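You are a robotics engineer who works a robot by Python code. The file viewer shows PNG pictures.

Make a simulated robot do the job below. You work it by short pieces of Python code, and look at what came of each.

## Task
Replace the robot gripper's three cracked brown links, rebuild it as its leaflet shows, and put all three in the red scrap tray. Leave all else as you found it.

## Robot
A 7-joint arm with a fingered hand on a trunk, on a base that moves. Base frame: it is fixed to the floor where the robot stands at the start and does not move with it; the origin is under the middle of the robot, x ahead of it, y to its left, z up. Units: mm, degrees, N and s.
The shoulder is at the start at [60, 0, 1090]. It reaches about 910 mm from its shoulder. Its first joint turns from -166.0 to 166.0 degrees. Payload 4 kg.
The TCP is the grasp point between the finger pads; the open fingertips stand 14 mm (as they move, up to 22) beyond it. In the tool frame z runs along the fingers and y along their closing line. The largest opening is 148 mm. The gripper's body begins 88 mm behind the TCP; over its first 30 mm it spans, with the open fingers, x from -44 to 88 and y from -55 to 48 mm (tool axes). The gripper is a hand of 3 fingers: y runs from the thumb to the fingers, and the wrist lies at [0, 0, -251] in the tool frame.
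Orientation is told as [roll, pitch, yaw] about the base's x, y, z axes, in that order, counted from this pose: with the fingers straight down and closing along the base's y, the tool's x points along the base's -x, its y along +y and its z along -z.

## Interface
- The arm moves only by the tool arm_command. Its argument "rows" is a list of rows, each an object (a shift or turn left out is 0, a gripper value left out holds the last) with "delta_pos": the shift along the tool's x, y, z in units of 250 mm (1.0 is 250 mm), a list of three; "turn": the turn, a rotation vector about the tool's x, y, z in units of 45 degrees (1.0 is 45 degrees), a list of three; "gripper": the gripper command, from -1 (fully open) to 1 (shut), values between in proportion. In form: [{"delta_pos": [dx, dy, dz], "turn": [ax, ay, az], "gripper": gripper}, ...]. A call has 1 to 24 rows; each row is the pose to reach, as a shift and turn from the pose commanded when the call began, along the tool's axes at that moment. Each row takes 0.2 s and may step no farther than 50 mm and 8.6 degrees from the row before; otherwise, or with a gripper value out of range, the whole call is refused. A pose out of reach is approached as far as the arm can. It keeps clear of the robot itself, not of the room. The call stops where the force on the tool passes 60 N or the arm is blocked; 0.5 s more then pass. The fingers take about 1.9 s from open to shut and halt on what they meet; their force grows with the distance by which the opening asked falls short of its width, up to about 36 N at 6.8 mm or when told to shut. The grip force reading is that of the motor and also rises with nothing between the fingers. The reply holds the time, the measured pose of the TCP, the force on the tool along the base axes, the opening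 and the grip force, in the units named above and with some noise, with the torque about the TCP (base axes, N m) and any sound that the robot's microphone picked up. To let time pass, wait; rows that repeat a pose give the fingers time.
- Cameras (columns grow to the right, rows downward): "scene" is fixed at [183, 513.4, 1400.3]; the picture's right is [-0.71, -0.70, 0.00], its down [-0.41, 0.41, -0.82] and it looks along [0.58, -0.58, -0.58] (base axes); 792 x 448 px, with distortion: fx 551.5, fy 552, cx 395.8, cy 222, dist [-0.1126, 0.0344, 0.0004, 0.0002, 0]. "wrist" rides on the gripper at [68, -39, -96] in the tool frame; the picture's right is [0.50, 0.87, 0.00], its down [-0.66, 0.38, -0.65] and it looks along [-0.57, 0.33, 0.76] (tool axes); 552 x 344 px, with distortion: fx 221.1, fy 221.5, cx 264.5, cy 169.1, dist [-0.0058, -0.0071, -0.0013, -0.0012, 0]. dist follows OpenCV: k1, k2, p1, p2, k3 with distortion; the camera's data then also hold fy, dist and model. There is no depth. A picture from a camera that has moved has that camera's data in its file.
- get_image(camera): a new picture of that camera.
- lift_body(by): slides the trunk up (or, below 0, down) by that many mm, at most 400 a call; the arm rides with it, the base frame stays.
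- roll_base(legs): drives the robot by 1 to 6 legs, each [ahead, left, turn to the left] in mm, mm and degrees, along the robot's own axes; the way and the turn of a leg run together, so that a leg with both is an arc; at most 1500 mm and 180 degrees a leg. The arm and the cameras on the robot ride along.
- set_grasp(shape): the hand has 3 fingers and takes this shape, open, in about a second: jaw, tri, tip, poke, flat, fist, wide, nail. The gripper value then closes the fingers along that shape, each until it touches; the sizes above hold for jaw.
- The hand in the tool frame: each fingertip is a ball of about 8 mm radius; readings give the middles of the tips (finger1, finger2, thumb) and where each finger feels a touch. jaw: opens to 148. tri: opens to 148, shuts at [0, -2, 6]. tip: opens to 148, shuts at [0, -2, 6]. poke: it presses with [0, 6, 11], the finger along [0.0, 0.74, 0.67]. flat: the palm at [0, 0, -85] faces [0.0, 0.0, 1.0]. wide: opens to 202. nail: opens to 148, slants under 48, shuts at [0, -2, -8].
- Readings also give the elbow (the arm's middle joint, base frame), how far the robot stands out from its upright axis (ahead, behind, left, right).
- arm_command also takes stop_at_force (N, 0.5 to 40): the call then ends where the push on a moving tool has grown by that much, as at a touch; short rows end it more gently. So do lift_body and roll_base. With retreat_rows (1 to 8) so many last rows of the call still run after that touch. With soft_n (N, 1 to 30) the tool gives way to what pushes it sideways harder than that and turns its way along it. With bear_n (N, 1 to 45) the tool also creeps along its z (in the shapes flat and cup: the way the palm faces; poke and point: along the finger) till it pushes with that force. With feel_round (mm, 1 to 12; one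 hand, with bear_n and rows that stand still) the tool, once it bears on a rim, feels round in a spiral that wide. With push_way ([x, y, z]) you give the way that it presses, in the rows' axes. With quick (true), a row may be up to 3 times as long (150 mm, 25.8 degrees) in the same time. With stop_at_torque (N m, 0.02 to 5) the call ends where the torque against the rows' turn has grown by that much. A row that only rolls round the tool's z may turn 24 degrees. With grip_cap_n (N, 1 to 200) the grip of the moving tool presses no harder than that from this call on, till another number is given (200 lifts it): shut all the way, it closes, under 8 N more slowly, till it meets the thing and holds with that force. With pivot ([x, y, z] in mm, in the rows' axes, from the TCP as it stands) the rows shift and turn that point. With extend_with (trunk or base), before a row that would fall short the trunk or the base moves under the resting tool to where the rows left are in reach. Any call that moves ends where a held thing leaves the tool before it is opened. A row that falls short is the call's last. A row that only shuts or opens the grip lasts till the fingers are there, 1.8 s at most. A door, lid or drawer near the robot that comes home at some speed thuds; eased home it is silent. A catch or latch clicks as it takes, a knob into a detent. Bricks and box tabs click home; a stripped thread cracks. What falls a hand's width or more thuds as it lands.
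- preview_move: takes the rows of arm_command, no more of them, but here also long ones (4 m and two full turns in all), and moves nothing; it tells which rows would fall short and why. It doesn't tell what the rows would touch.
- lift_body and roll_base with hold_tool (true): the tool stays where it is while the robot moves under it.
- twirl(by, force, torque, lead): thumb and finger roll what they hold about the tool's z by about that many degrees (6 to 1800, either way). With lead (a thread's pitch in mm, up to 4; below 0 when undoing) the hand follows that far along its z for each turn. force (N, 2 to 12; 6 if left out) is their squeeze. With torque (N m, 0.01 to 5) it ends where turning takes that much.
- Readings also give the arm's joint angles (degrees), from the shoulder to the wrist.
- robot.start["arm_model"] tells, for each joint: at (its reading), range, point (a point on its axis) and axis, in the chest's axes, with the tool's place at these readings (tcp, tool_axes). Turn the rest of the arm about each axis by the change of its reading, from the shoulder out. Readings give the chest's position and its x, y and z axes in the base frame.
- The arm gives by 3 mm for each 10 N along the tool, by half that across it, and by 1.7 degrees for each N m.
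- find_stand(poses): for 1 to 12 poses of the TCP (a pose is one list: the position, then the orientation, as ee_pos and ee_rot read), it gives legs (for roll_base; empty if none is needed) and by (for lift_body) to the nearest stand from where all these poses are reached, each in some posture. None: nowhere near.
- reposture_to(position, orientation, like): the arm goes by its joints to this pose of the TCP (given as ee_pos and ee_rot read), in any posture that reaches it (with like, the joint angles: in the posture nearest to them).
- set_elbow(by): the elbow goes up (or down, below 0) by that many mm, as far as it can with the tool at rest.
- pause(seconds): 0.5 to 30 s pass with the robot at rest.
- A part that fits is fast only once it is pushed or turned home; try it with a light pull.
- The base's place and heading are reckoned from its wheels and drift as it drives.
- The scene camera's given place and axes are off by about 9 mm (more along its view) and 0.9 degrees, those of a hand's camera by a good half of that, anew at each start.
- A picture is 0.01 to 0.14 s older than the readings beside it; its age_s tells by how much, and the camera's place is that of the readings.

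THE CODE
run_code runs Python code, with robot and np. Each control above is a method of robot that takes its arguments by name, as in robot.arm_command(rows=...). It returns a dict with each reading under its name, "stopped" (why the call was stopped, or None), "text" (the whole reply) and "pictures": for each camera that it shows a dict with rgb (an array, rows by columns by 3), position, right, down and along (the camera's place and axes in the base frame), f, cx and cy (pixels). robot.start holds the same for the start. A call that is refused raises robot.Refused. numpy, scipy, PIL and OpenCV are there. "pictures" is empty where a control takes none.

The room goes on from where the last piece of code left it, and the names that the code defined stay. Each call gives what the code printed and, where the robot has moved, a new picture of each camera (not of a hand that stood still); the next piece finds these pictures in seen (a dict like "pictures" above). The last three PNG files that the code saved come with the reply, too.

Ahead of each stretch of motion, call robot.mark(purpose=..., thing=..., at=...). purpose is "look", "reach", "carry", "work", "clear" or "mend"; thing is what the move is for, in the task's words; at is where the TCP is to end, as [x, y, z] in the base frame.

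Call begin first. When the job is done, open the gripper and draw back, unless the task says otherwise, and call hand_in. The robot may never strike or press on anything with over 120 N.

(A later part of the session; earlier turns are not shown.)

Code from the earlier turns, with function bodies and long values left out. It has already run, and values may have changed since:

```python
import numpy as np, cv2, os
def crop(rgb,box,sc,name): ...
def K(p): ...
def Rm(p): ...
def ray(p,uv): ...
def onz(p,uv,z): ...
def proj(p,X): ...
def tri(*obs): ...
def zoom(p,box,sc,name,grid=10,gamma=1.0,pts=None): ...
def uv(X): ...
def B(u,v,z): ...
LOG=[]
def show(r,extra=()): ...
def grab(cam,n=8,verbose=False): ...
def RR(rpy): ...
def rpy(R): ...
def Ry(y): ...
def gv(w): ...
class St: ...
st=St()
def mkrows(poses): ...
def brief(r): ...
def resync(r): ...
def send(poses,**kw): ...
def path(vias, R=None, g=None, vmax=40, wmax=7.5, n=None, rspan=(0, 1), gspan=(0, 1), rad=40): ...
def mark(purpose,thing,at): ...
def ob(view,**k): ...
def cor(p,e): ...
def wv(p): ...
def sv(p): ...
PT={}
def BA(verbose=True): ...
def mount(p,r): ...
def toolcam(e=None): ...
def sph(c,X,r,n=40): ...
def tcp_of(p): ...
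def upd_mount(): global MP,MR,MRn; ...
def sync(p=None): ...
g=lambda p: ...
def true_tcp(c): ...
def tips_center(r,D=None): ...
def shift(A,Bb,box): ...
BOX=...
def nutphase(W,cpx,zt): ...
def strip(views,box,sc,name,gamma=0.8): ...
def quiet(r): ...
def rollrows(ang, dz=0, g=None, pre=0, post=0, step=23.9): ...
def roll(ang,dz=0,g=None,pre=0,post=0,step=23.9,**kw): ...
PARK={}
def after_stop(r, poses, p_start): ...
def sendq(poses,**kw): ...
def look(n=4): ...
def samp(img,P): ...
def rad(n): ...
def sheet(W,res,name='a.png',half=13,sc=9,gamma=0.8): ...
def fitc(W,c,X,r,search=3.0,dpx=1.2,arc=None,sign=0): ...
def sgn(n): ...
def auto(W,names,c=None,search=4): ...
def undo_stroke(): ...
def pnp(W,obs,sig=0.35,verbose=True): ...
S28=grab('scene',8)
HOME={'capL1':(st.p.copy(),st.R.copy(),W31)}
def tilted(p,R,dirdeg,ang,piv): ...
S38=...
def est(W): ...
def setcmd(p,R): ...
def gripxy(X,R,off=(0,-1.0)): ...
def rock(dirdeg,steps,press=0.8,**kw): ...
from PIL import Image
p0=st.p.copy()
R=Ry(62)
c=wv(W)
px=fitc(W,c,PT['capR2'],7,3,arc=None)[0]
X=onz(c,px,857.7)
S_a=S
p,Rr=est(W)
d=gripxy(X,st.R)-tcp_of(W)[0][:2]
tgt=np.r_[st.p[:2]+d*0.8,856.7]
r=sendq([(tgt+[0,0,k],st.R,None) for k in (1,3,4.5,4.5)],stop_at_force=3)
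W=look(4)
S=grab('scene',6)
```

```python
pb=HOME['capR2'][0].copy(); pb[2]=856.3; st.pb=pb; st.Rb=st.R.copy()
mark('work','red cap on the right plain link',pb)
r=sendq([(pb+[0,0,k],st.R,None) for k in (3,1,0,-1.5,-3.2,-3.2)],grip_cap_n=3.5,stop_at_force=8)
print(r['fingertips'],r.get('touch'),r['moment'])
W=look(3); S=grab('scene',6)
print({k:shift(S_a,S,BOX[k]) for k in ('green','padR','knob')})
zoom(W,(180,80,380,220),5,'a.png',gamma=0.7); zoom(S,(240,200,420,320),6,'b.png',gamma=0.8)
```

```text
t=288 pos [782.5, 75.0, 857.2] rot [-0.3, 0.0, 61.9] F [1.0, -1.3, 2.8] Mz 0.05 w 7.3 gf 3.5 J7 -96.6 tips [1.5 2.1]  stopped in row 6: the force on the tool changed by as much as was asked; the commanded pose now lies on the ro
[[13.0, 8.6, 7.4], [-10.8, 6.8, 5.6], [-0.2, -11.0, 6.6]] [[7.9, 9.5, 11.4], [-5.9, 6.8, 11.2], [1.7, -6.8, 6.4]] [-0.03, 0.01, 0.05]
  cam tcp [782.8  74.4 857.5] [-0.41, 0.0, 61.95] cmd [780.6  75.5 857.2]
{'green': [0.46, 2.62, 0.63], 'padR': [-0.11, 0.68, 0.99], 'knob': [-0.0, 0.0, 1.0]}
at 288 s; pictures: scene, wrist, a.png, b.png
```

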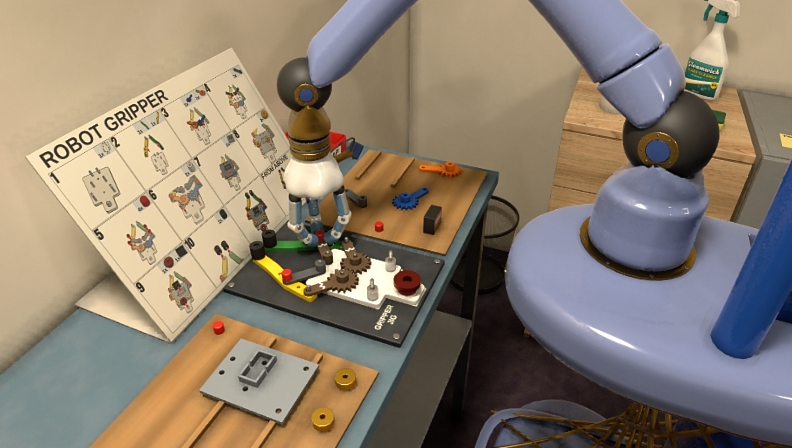

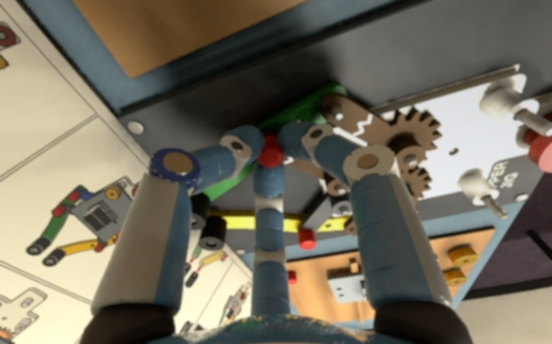

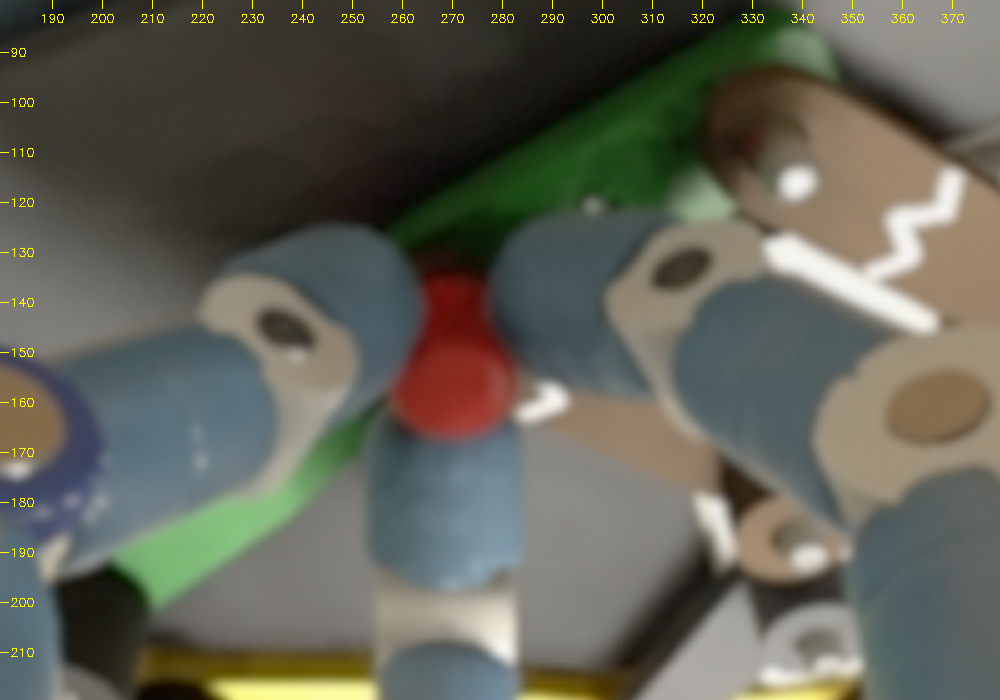

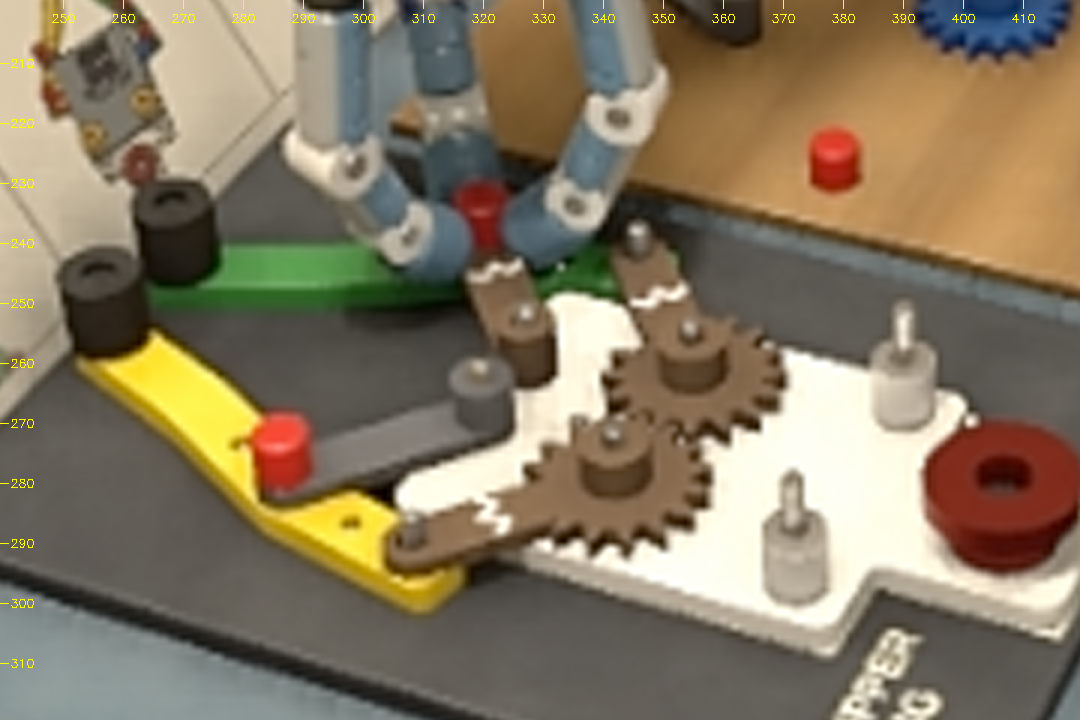

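```python
st.p[2]=856.4; st.pb=st.p.copy(); st.pb[2]=856.3; st.Rb=st.R.copy()
r=rock(130,[0,0,0],press=[1.5,2.8,2.8])
r=rock(130,[2,4,6,6],press=[2.5,1.5,0.5,0.5],grip_cap_n=18)
W=look(3); S=grab('scene',6)
print({k:shift(S_a,S,BOX[k]) for k in ('green','padR','knob')})
zoom(W,(180,80,380,220),5,'a.png',gamma=0.7); zoom(S,(240,200,420,320),6,'b.png',gamma=0.8)
```

```text
t=288 pos [782.2, 75.6, 856.3] rot [-0.3, -0.1, 61.9] F [1.4, -1.7, 7.6] Mz -0.02 w 7.3 gf 3.7 J7 -96.5 tips [1.  2.1]  
[[12.8, 7.9, 6.3], [-11.5, 5.9, 6.0], [-0.2, -11.0, 6.6]] [[7.8, 9.2, 11.7], [-6.9, 7.2, 11.7], [0.8, -6.7, 5.9]] [-0.04, 0.03, -0.02]
  t=289 pos [783.0, 77.1, 857.0] rot [-6.0, 0.2, 62.1] F [4.4, -1.9, 1.9] Mz 0.02 w 6.7 gf 17.9 J7 -89.9 tips [2.4 3.3]  
[[13.4, 4.1, 5.6], [-8.6, 2.7, 5.3], [0.1, -7.5, 4.1]] [[9.5, 5.8, 13.1], [-4.6, 4.1, 10.3], [1.1, -6.2, 4.0]] [-0.06, 0.08, 0.02]
  cam tcp [783.4  77.  858.5] [-6.17, 0.12, 62.08] cmd [779.5  76.1 856.5]
{'green': [0.2, 1.31, 0.78], 'padR': [-0.3, 1.02, 0.96], 'knob': [-0.01, -0.03, 1.0]}
at 290 s; pictures: scene, wrist, a.png, b.png
```

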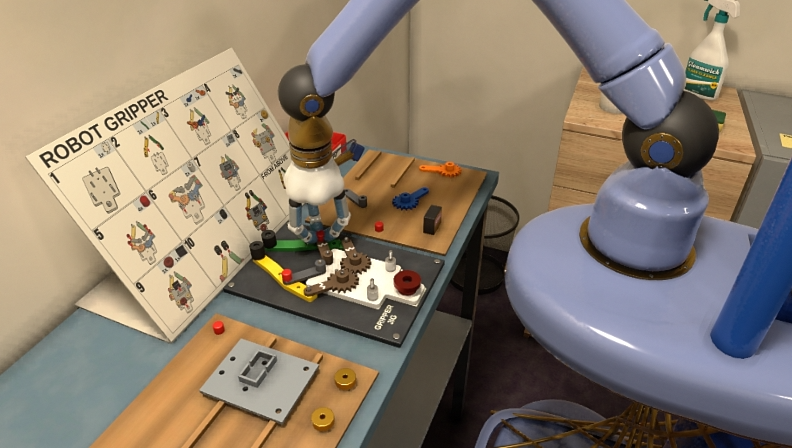

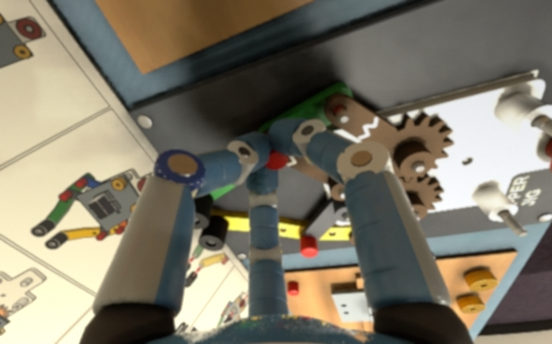

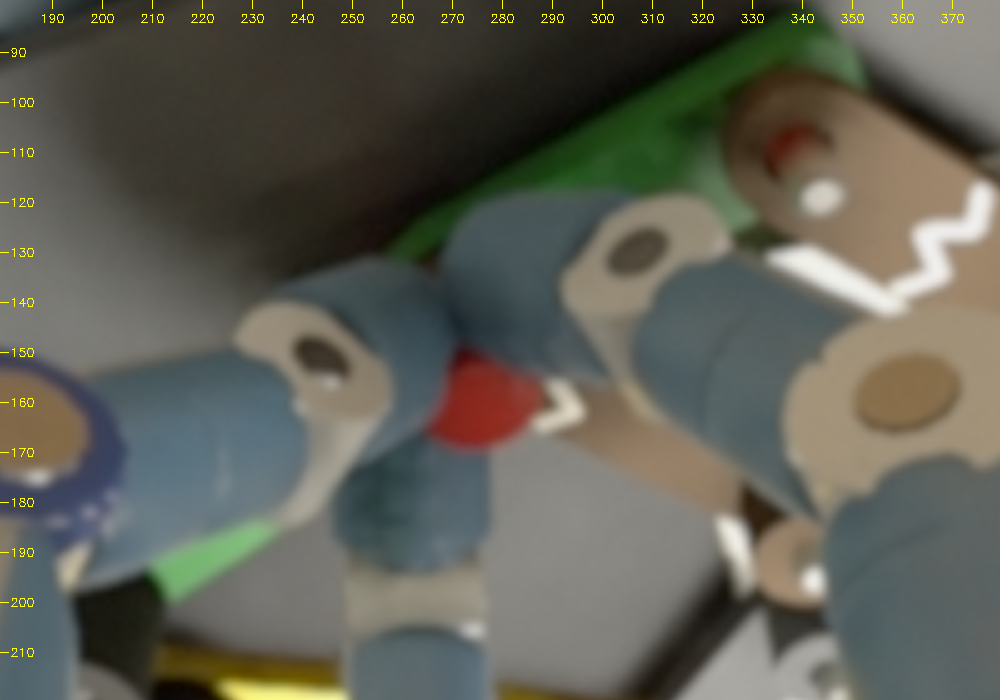

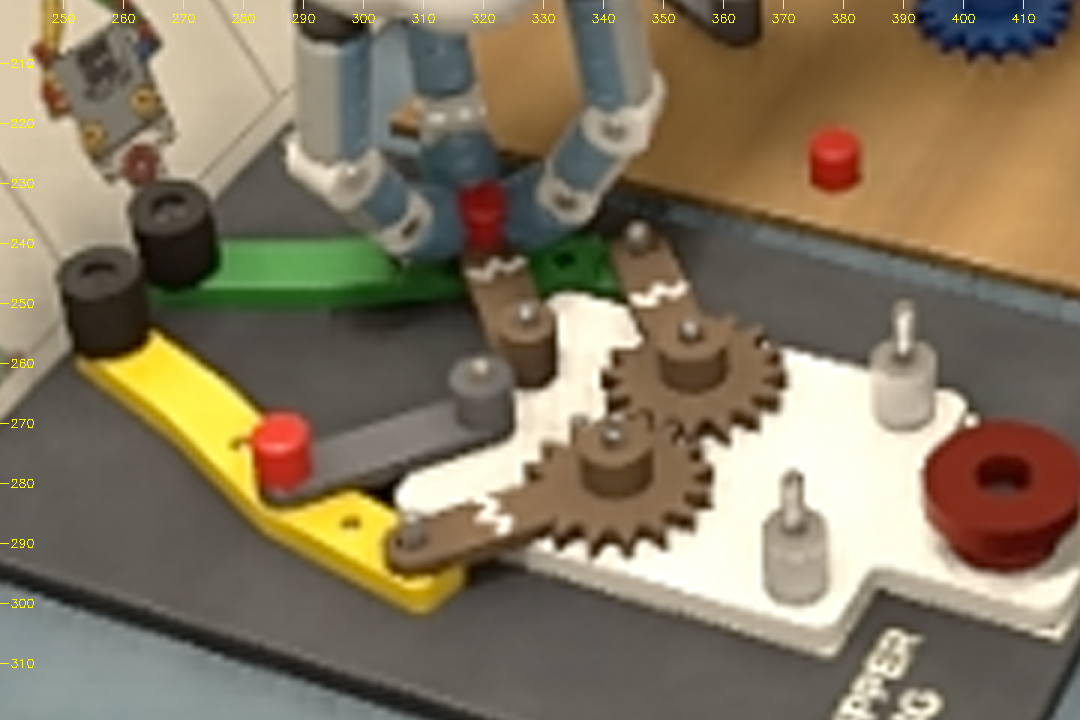

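```python
def cent(S,box,kind):
    x0,y0,x1,y1=box; a=np.asarray(S['rgb']).astype(float)[y0:y1,x0:x1]
    if kind=='red': m=np.clip((a[...,0]-1.3*a[...,1]-1.0*a[...,2]-20)/60,0,1)
    if kind=='white': m=np.clip((a[...,2]-110)/80,0,1)
    yy,xx=np.mgrid[y0:y1,x0:x1]; return np.round([(m*xx).sum()/m.sum(),(m*yy).sum()/m.sum(),m.sum()],2)
for nm,SS in (('S28',S28),('S38',S38),('S_a',S_a)):
    print(nm,cent(SS,(312,226,328,243),'red'),cent(SS,(316,241,329,248),'white'),cent(SS,(344,245,356,252),'white'),cent(SS,(278,265,295,284),'red'))
ims=[]
for SS in (S38,S_a,S):
    zoom(SS,(250,222,360,272),10,'t.png',gamma=0.7); ims.append(np.array(Image.open('t.png')))
Image.fromarray(np.vstack(ims)).save('a.png')
```

```text
S28 [320.2 235.6  72.8] [322.9 244.8  11.4] [349.3 248.7  16.2] [285.9 274.9  90.8]
S38 [320.2 235.7  68.7] [323.7 244.1   3.3] [351.8 248.3   0.4] [286.1 275.4  85.6]
S_a [319.9 236.1  65.9] [322.9 244.7   9.3] [349.3 248.8  14.2] [286.1 275.   92.8]
at 290 s; pictures: t.png, a.png
```

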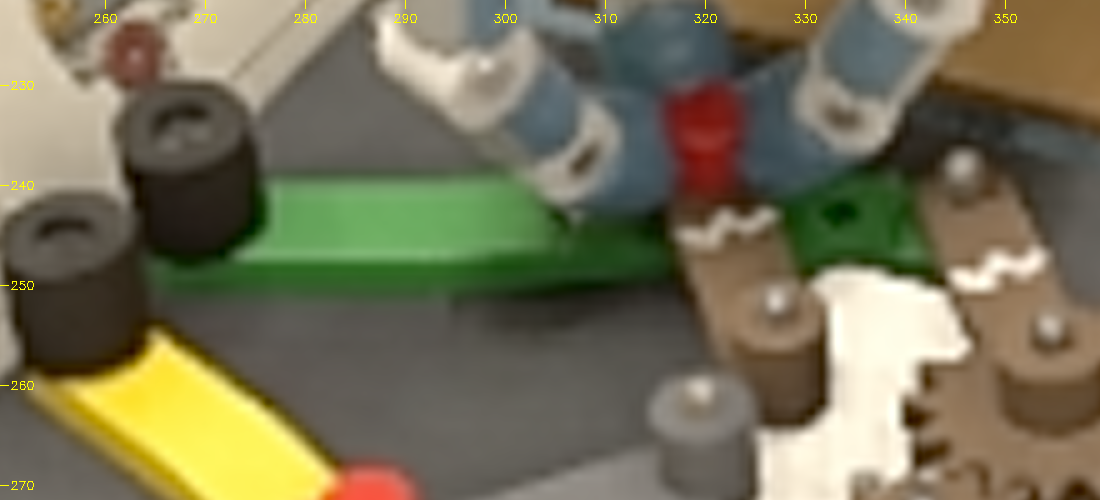

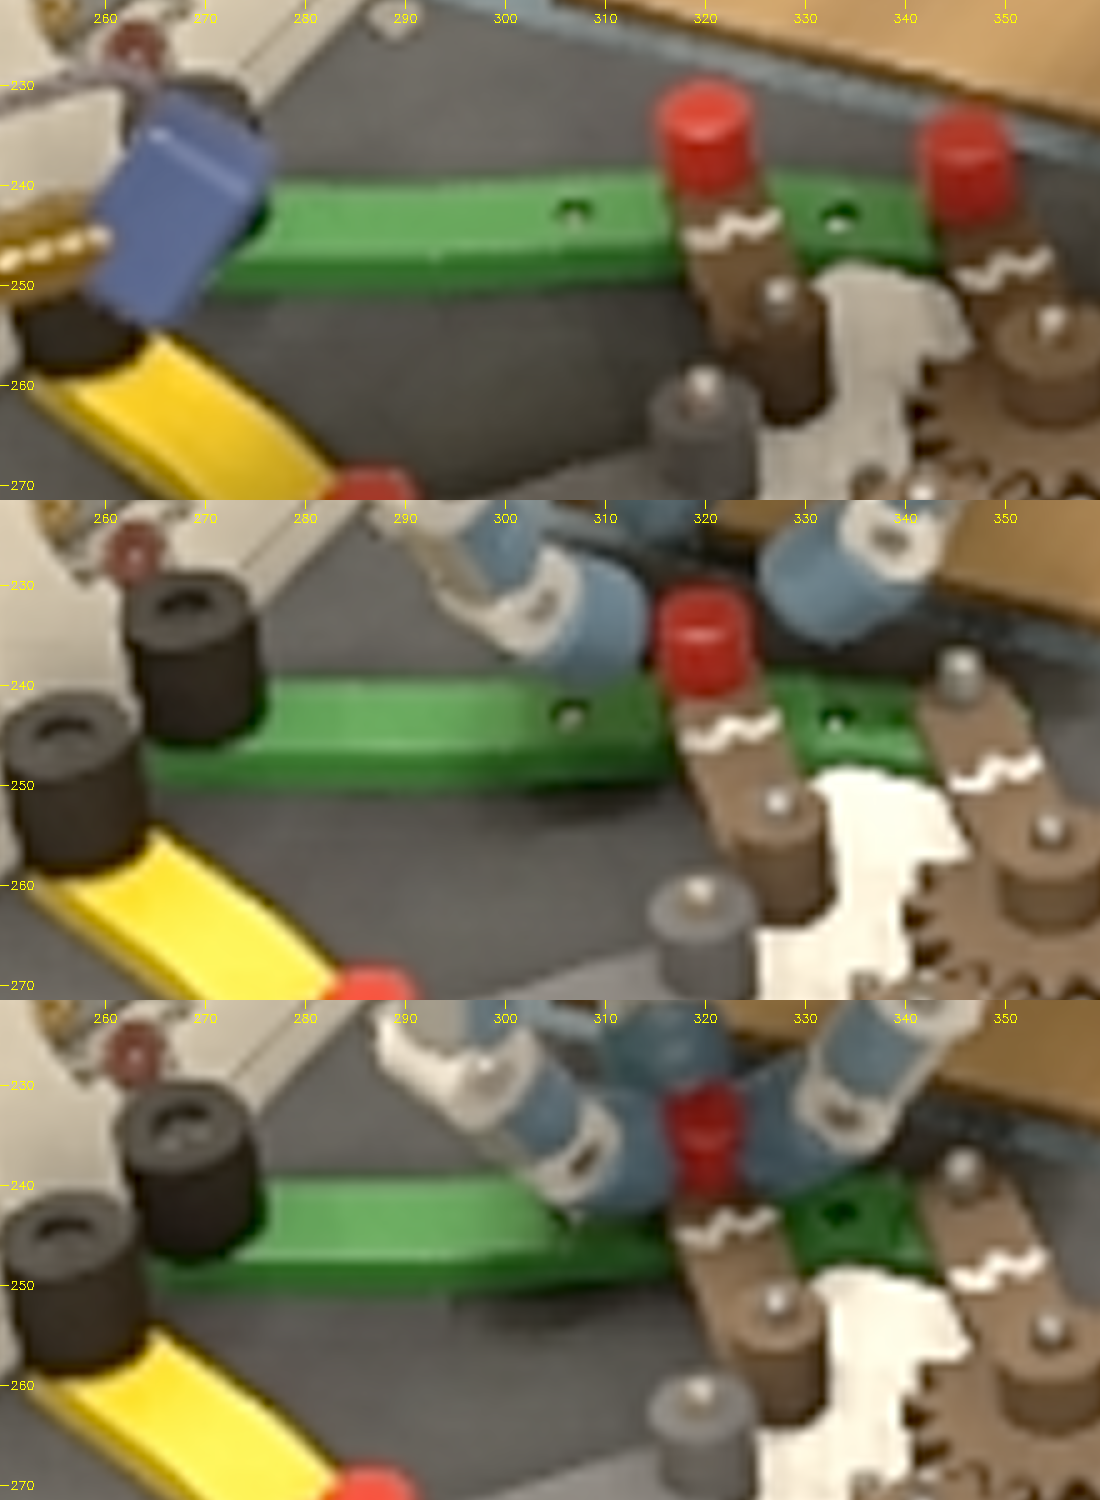

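```python
st.pb=st.pb+[1.2,-0.5,0]
r=rock(130,[8,10,10],press=[1.6,2.4,2.4])
W=look(3); S=grab('scene',6)
print({k:shift(S_a,S,BOX[k]) for k in ('green','padR','knob')})
zoom(W,(180,80,380,220),5,'a.png',gamma=0.7); zoom(S,(240,200,420,320),6,'b.png',gamma=0.8)
```

```text
t=290 pos [782.9, 76.3, 858.2] rot [-10.3, -0.2, 62.2] F [4.4, 0.0, 5.1] Mz -0.02 w 6.4 gf 17.6 J7 -84.4 tips [2.8 6.8]  
[[13.4, 0.5, 5.3], [-8.2, 1.4, 3.8], [-0.2, -5.1, 3.8]] [[10.7, 4.0, 13.2], [-4.7, 2.3, 10.7], [1.4, -3.6, 3.7]] [-0.06, 0.11, -0.02]
  cam tcp [782.9  76.  858.7] [-10.32, -0.15, 62.25] cmd [780.3  75.8 855. ]
{'green': [-2.6, 0.65, 0.8], 'padR': [-0.24, 1.01, 0.97], 'knob': [0.01, -0.0, 1.0]}
at 290 s; pictures: scene, wrist, a.png, b.png
```

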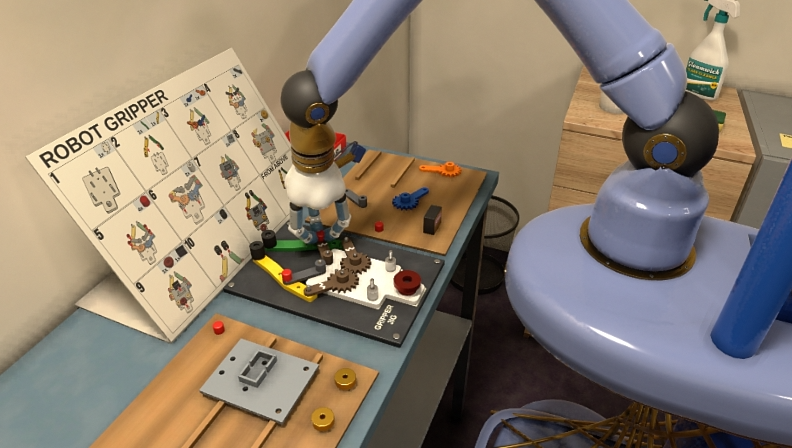

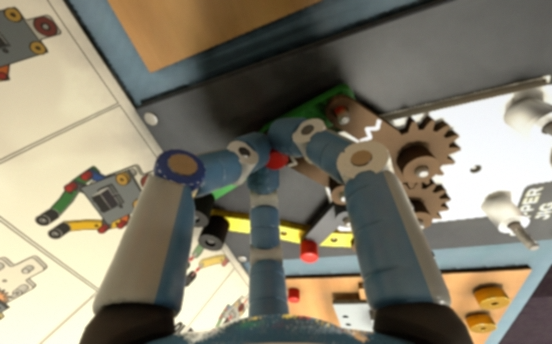

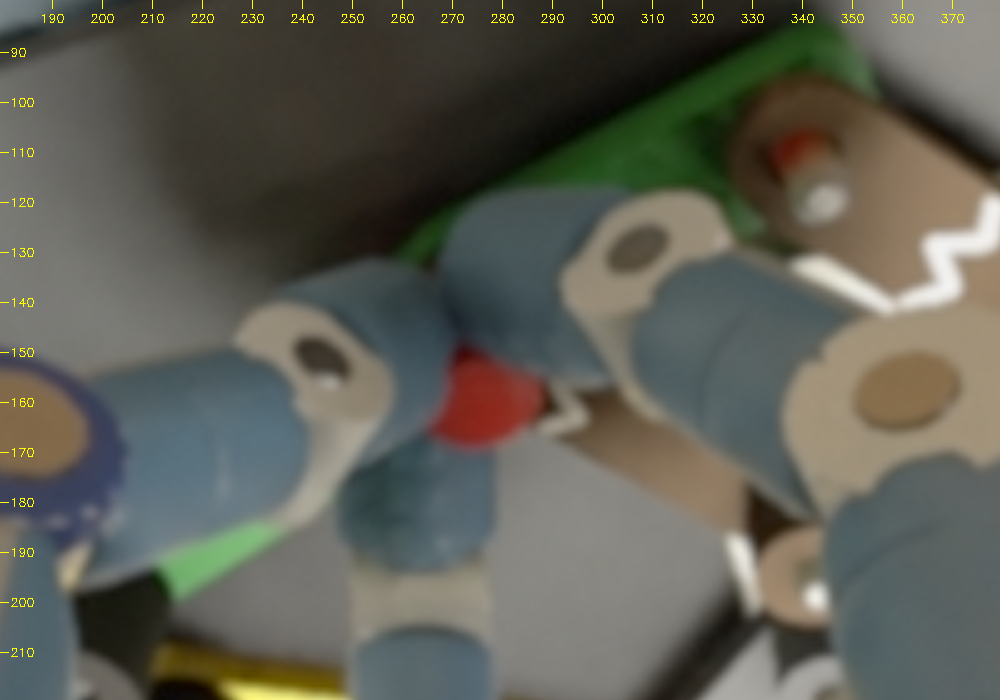

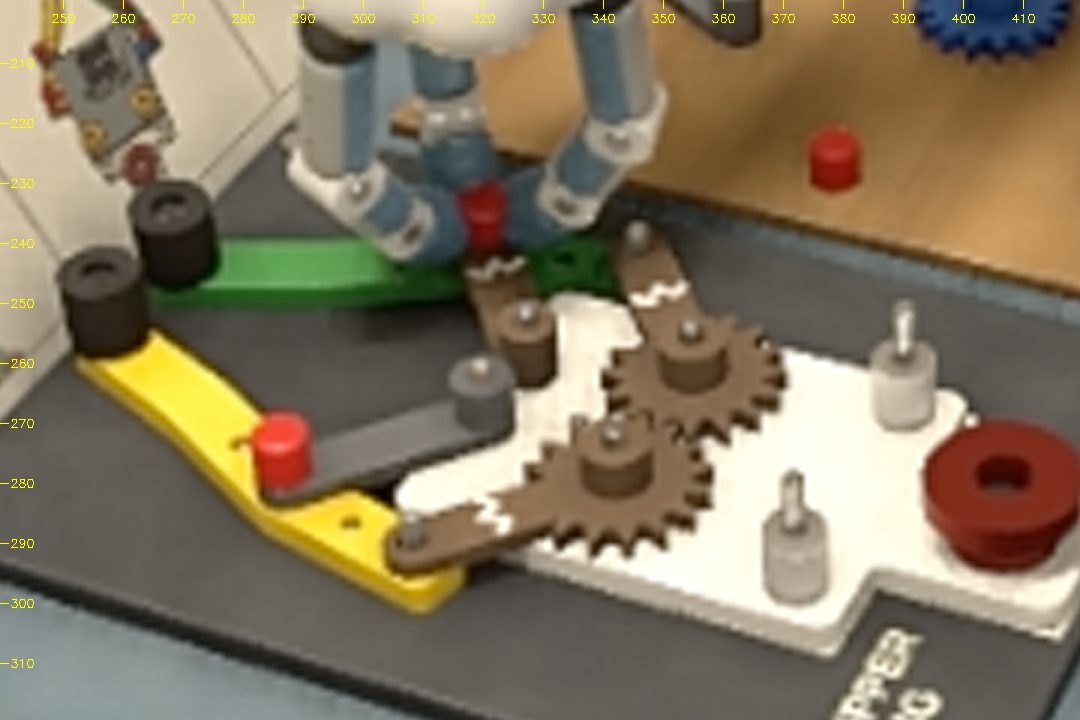

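```python
pb=st.pb.copy()
poses=[(*tilted(pb+[0,0,-q],st.Rb,130,k,pb+np.array([7*np.cos(np.radians(152)),7*np.sin(np.radians(152)),-11.5])),gv(w)) for k,q,w in ((7,1.5,8),(4,0.5,14),(1.5,-1,20),(0,-2.5,24),(0,-2.8,24))]
r=sendq(poses,grip_cap_n=5)
W=look(4); S=grab('scene',6)
print({k:shift(S_a,S,BOX[k]) for k in ('green','padR','knob')})
c=wv(W); px=fitc(W,c,PT['capR2'],7,3)[0]; X=onz(c,px,857.7); t=toolcam(); 
print(px,uv(X),'in tool',onz(t,px,tcp_of(W)[0][2]-857.7))
zoom(W,(180,80,380,220),5,'a.png',gamma=0.7,pts=[px]); zoom(S,(240,200,420,320),6,'b.png',gamma=0.8)
```

```text
t=292 pos [783.3, 75.1, 858.1] rot [-0.5, 0.1, 62.1] F [0.6, 0.6, 1.1] Mz 0.03 w 24.6 gf 0.1 J7 -96.9 tips [-0.   0.3]  
  cam tcp [783.9  74.2 859.2] [-0.48, 0.11, 62.03] cmd [781.8  75.  859.1]
{'green': [3.86, -0.19, 0.79], 'padR': [-0.1, 0.77, 0.98], 'knob': [-0.0, -0.0, 1.0]}
[269.9 157.9] [ 754.5 -222.5  857.7] in tool [-1.5  1.9  1.5]
at 292 s; pictures: scene, wrist, a.png, b.png
```

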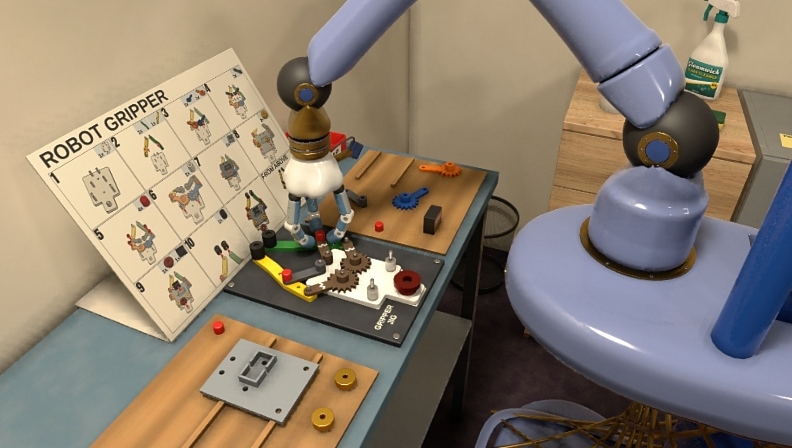

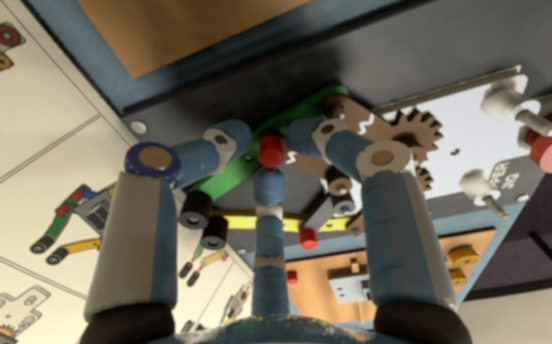

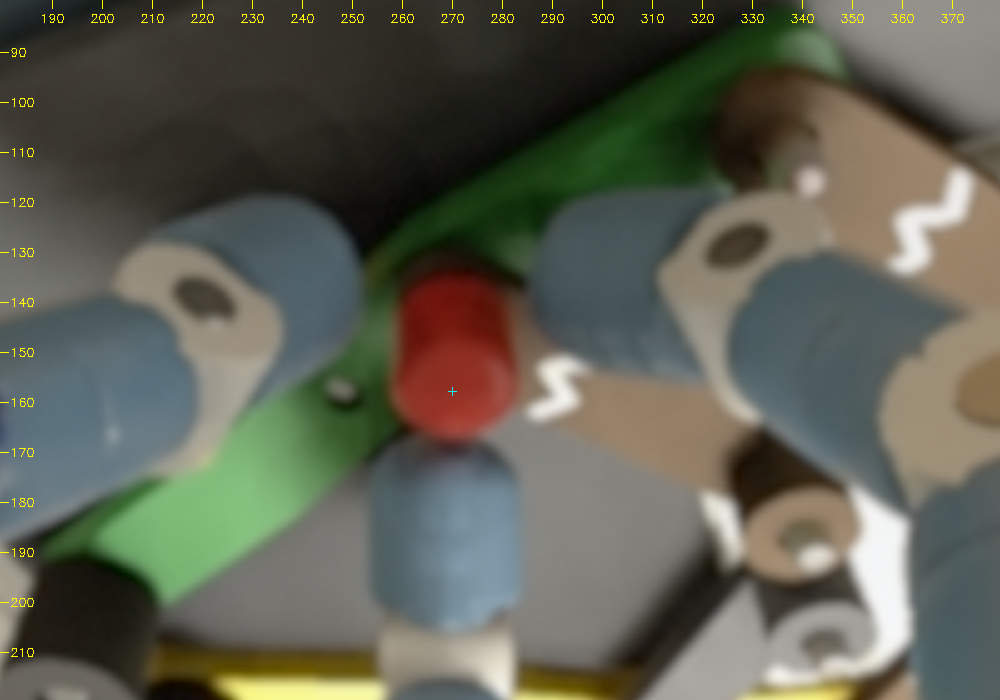

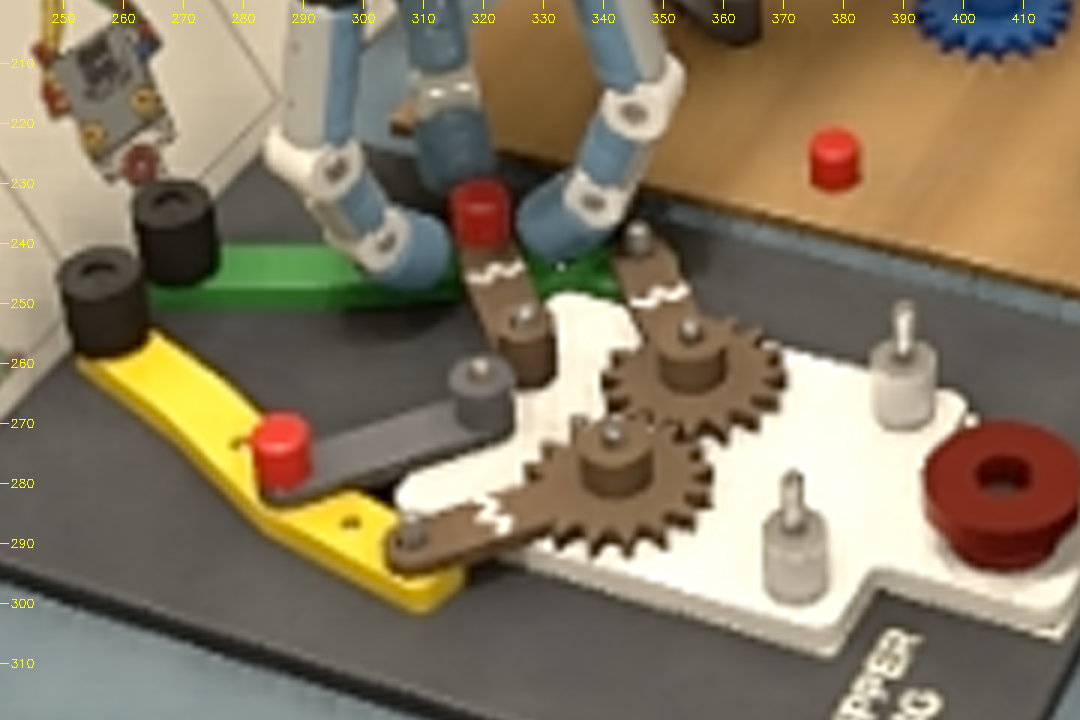

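```python
S_a=S; W_a=W
tgt=st.p+st.R@np.array([-0.8,2.0,0])+[0,0,1.0]
r=sendq([(tgt,st.R,gv(20)),(tgt,st.R,1.0),(tgt,st.R,1.0),(tgt,st.R,1.0)],grip_cap_n=5)
print(r['fingertips'],r.get('touch'))
r=sendq([(tgt+[0,0,k],st.R,None) for k in (1.5,3.5,4.5,4.5,4.5)],stop_at_force=3)
print(r['fingertips'],r.get('touch'))
W=look(4); S=grab('scene',6)
print({k:shift(S_a,S,BOX[k]) for k in ('green','padR','knob')})
zoom(W,(180,80,380,220),5,'a.png',gamma=0.7); zoom(S,(240,200,420,320),6,'b.png',gamma=0.8)
```

```text
t=294 pos [783.6, 76.2, 859.3] rot [-0.5, 0.1, 62.1] F [-0.04, 0.12, 0.63] Mz -0.01 w 10.3 gf 3.2 J7 -96.7 tips [ 3.3 -1.3]  
[[13.0, 8.1, 5.3], [-8.9, 4.5, 6.4], [-0.1, -14.4, 7.1]] [[8.1, 3.6, 6.2], [-4.4, 0.9, 5.1], [1.2, -7.9, 5.8]]
  t=295 pos [783.3, 77.5, 863.6] rot [-0.5, 0.1, 62.1] F [0.08, -1.13, -0.38] Mz 0.03 w 11.6 gf 3.6 J7 -96.8 tips [ 3.  -1.2]  
[[13.0, 8.1, 5.3], [-8.6, 5.9, 5.7], [-0.1, -14.4, 7.1]] [[9.4, 3.6, 5.8], [-3.4, 2.2, 5.0], [1.5, -8.0, 5.8]]
  cam tcp [783.5  77.  864. ] [-0.51, -0.02, 61.9] cmd [780.4  76.6 864.6]
{'green': [-1.34, 0.96, 0.79], 'padR': [-0.3, 0.07, 0.99], 'knob': [0.02, -0.01, 1.0]}
at 295 s; pictures: scene, wrist, a.png, b.png
```

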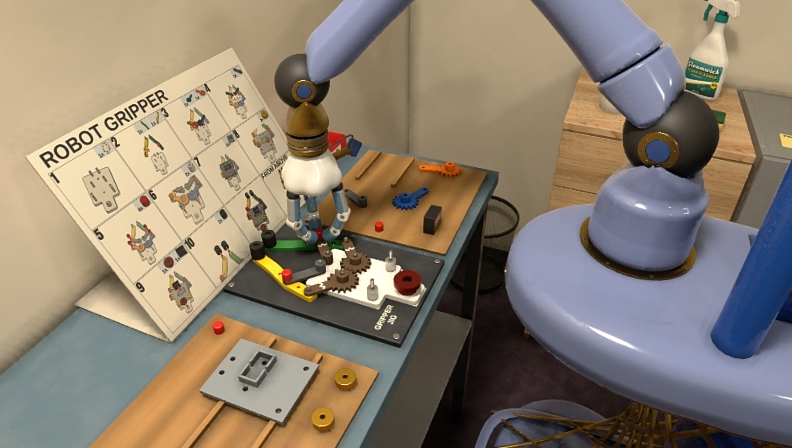

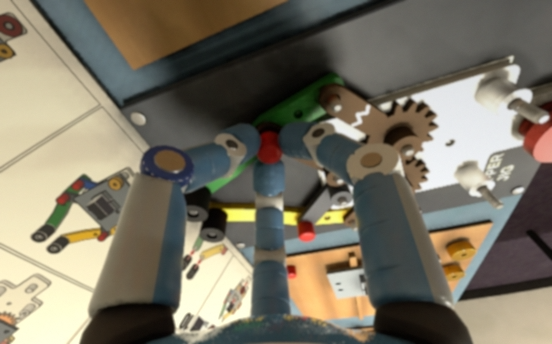

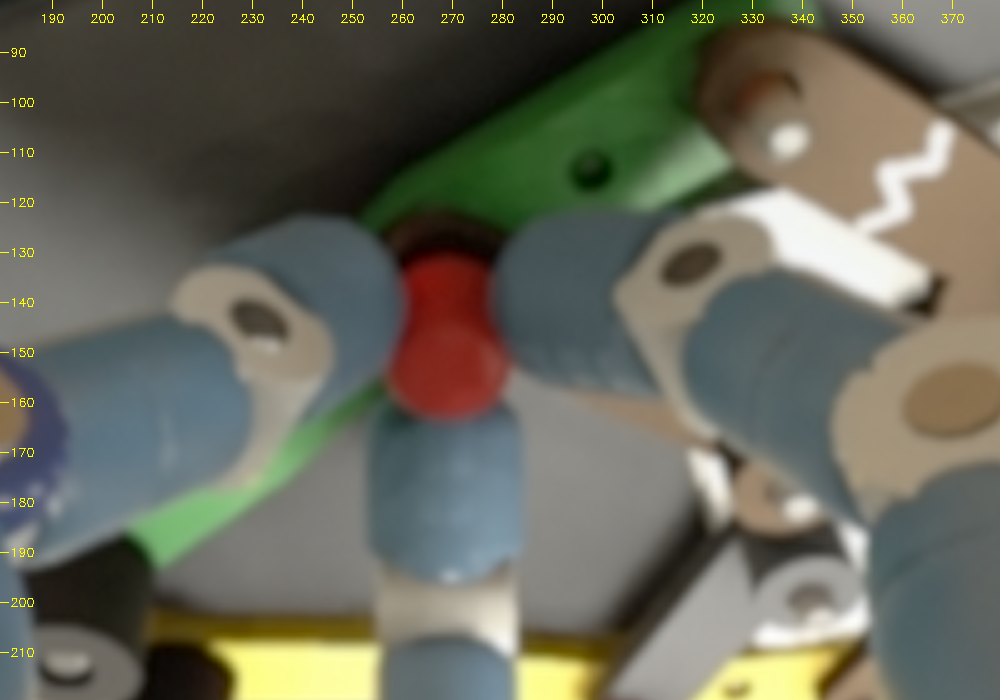

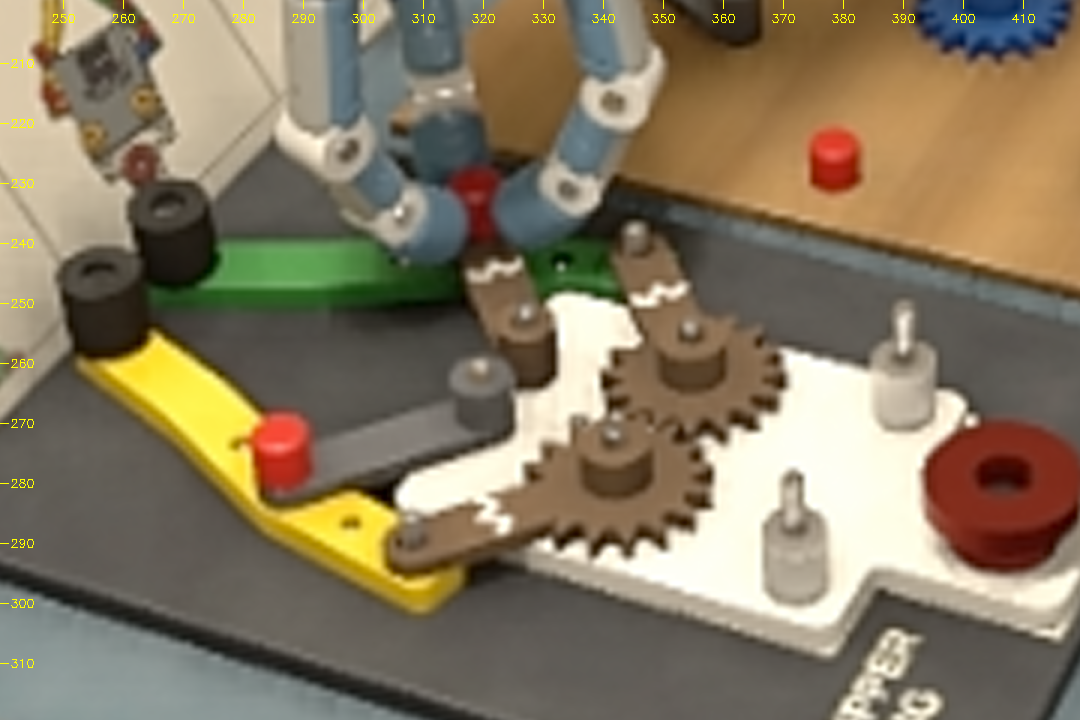

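```python
p0=st.p.copy()
mark('carry','red cap of the right plain link',B(738,-303,842))
r=sendq([(p0+[0,-y,k],st.R,None) for y,k in ((0.9,0.3),(1.3,2),(1.3,5),(1.3,8))],stop_at_force=3)
W=look(4); S=grab('scene',6)
print({k:shift(S_a,S,BOX[k]) for k in ('green','padR','knob')})
zoom(W,(180,80,380,220),5,'a.png',gamma=0.7); zoom(S,(240,200,420,320),6,'b.png',gamma=0.8)
```

```text
t=296 pos [782.4, 75.1, 872.0] rot [-0.5, 0.0, 62.2] F [0.0, -0.2, 0.7] Mz -0.02 w 11.6 gf 3.5 J7 -97.6 tips [ 3.  -1.1]  
  cam tcp [782.6  74.7 872.6] [-0.46, 0.13, 62.02] cmd [780.4  75.3 872.6]
{'green': [4.7, 0.59, 0.66], 'padR': [-0.09, -0.03, 1.0], 'knob': [-0.01, -0.0, 1.0]}
at 296 s; pictures: scene, wrist, a.png, b.png
```

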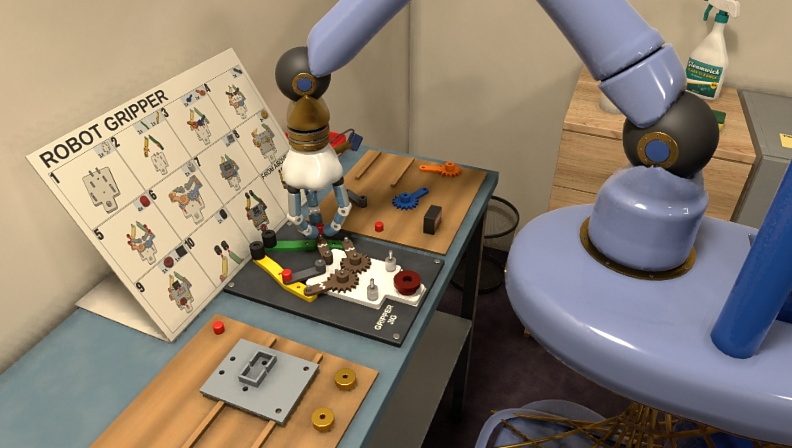

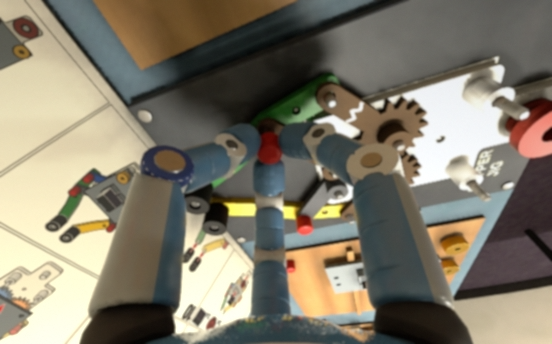

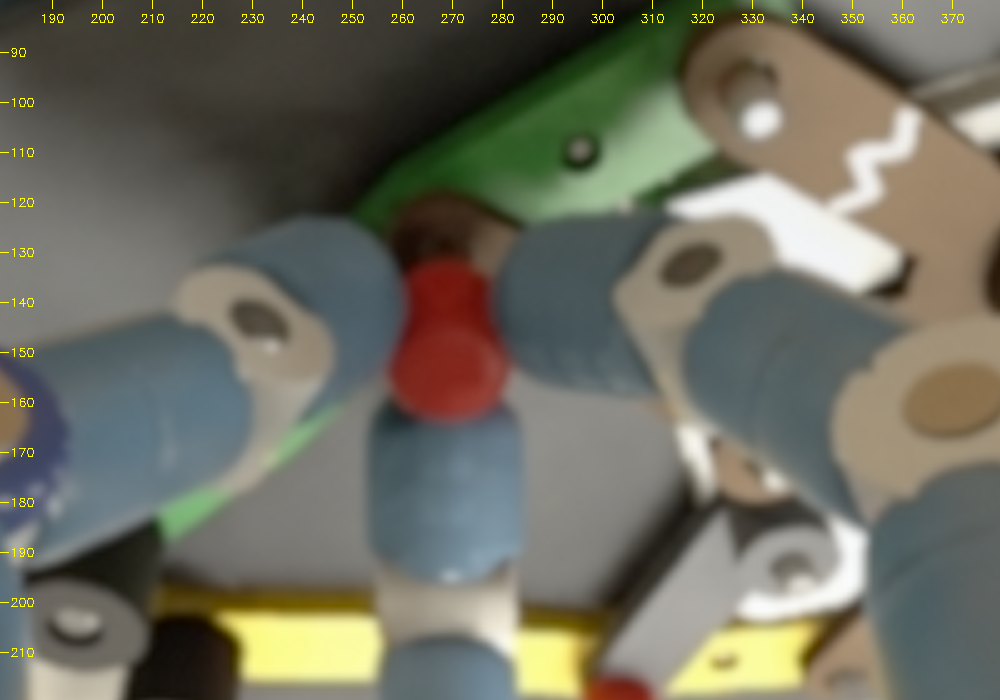

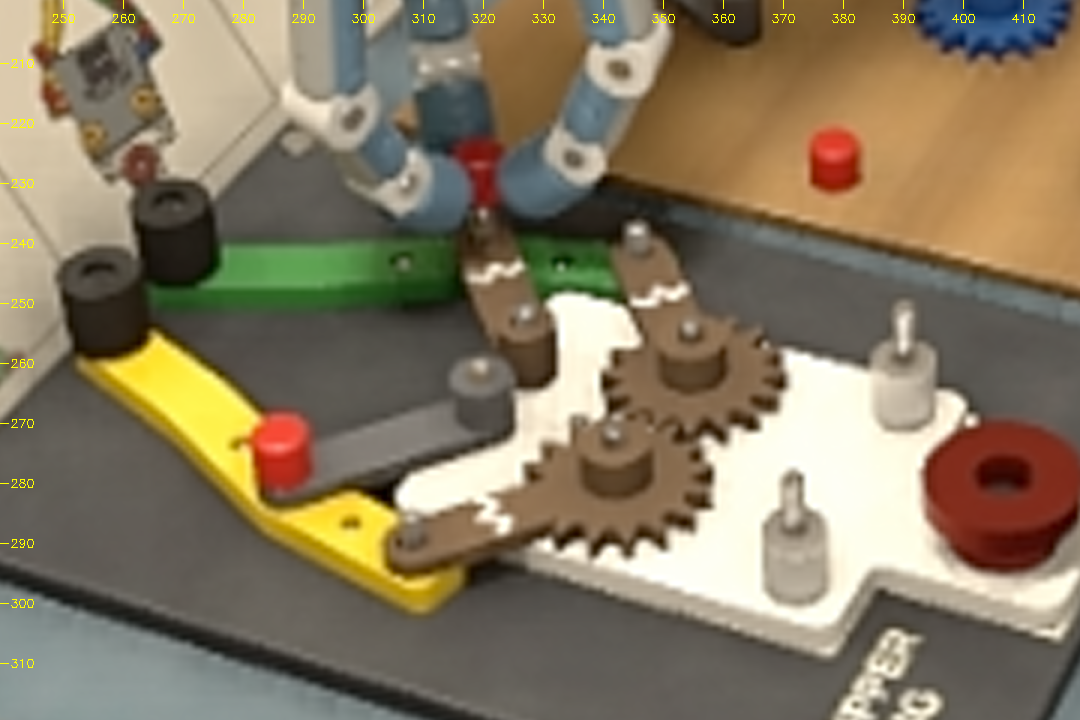

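```python
tgt=B(740,-304,842.5)
r=sendq(path([st.p+[0,0,10],tgt+[0,0,36],tgt+[0,0,3.5]],n=8,rad=14))
r=sendq([(tgt+[0,0,k],st.R,None) for k in (1,-1,-3)],stop_at_force=1.5)
print(r['fingertips'],r.get('touch'))
W=look(3); S=grab('scene',4)
zoom(W,(180,100,380,240),5,'a.png',gamma=0.7); zoom(S,(290,160,450,280),6,'b.png',gamma=0.8)
```

```text
t=298 pos [803.8, -4.7, 846.9] rot [-0.4, 0.0, 62.2] F [-0.6, 0.1, -0.4] Mz -0.01 w 11.7 gf 4.0 J7 -105.4 tips [ 2.4 -0.2]  
  t=299 pos [802.8, -4.7, 840.5] rot [-0.4, -0.1, 62.0] F [0.0, 0.0, 1.7] Mz -0.01 w 11.7 gf 3.6 J7 -105.0 tips [ 2.4 -0.2]  
[[12.7, 8.4, 5.4], [-8.7, 7.2, 5.0], [0.2, -13.4, 6.3]] [[9.8, 4.9, 7.9], [-3.7, 3.5, 5.1], [1.0, -6.6, 5.6]]
  cam tcp [801.6  -5.6 841.3] [-0.47, 0.05, 61.97] cmd [800.   -4.7 839.5]
at 299 s; pictures: scene, wrist, a.png, b.png
```

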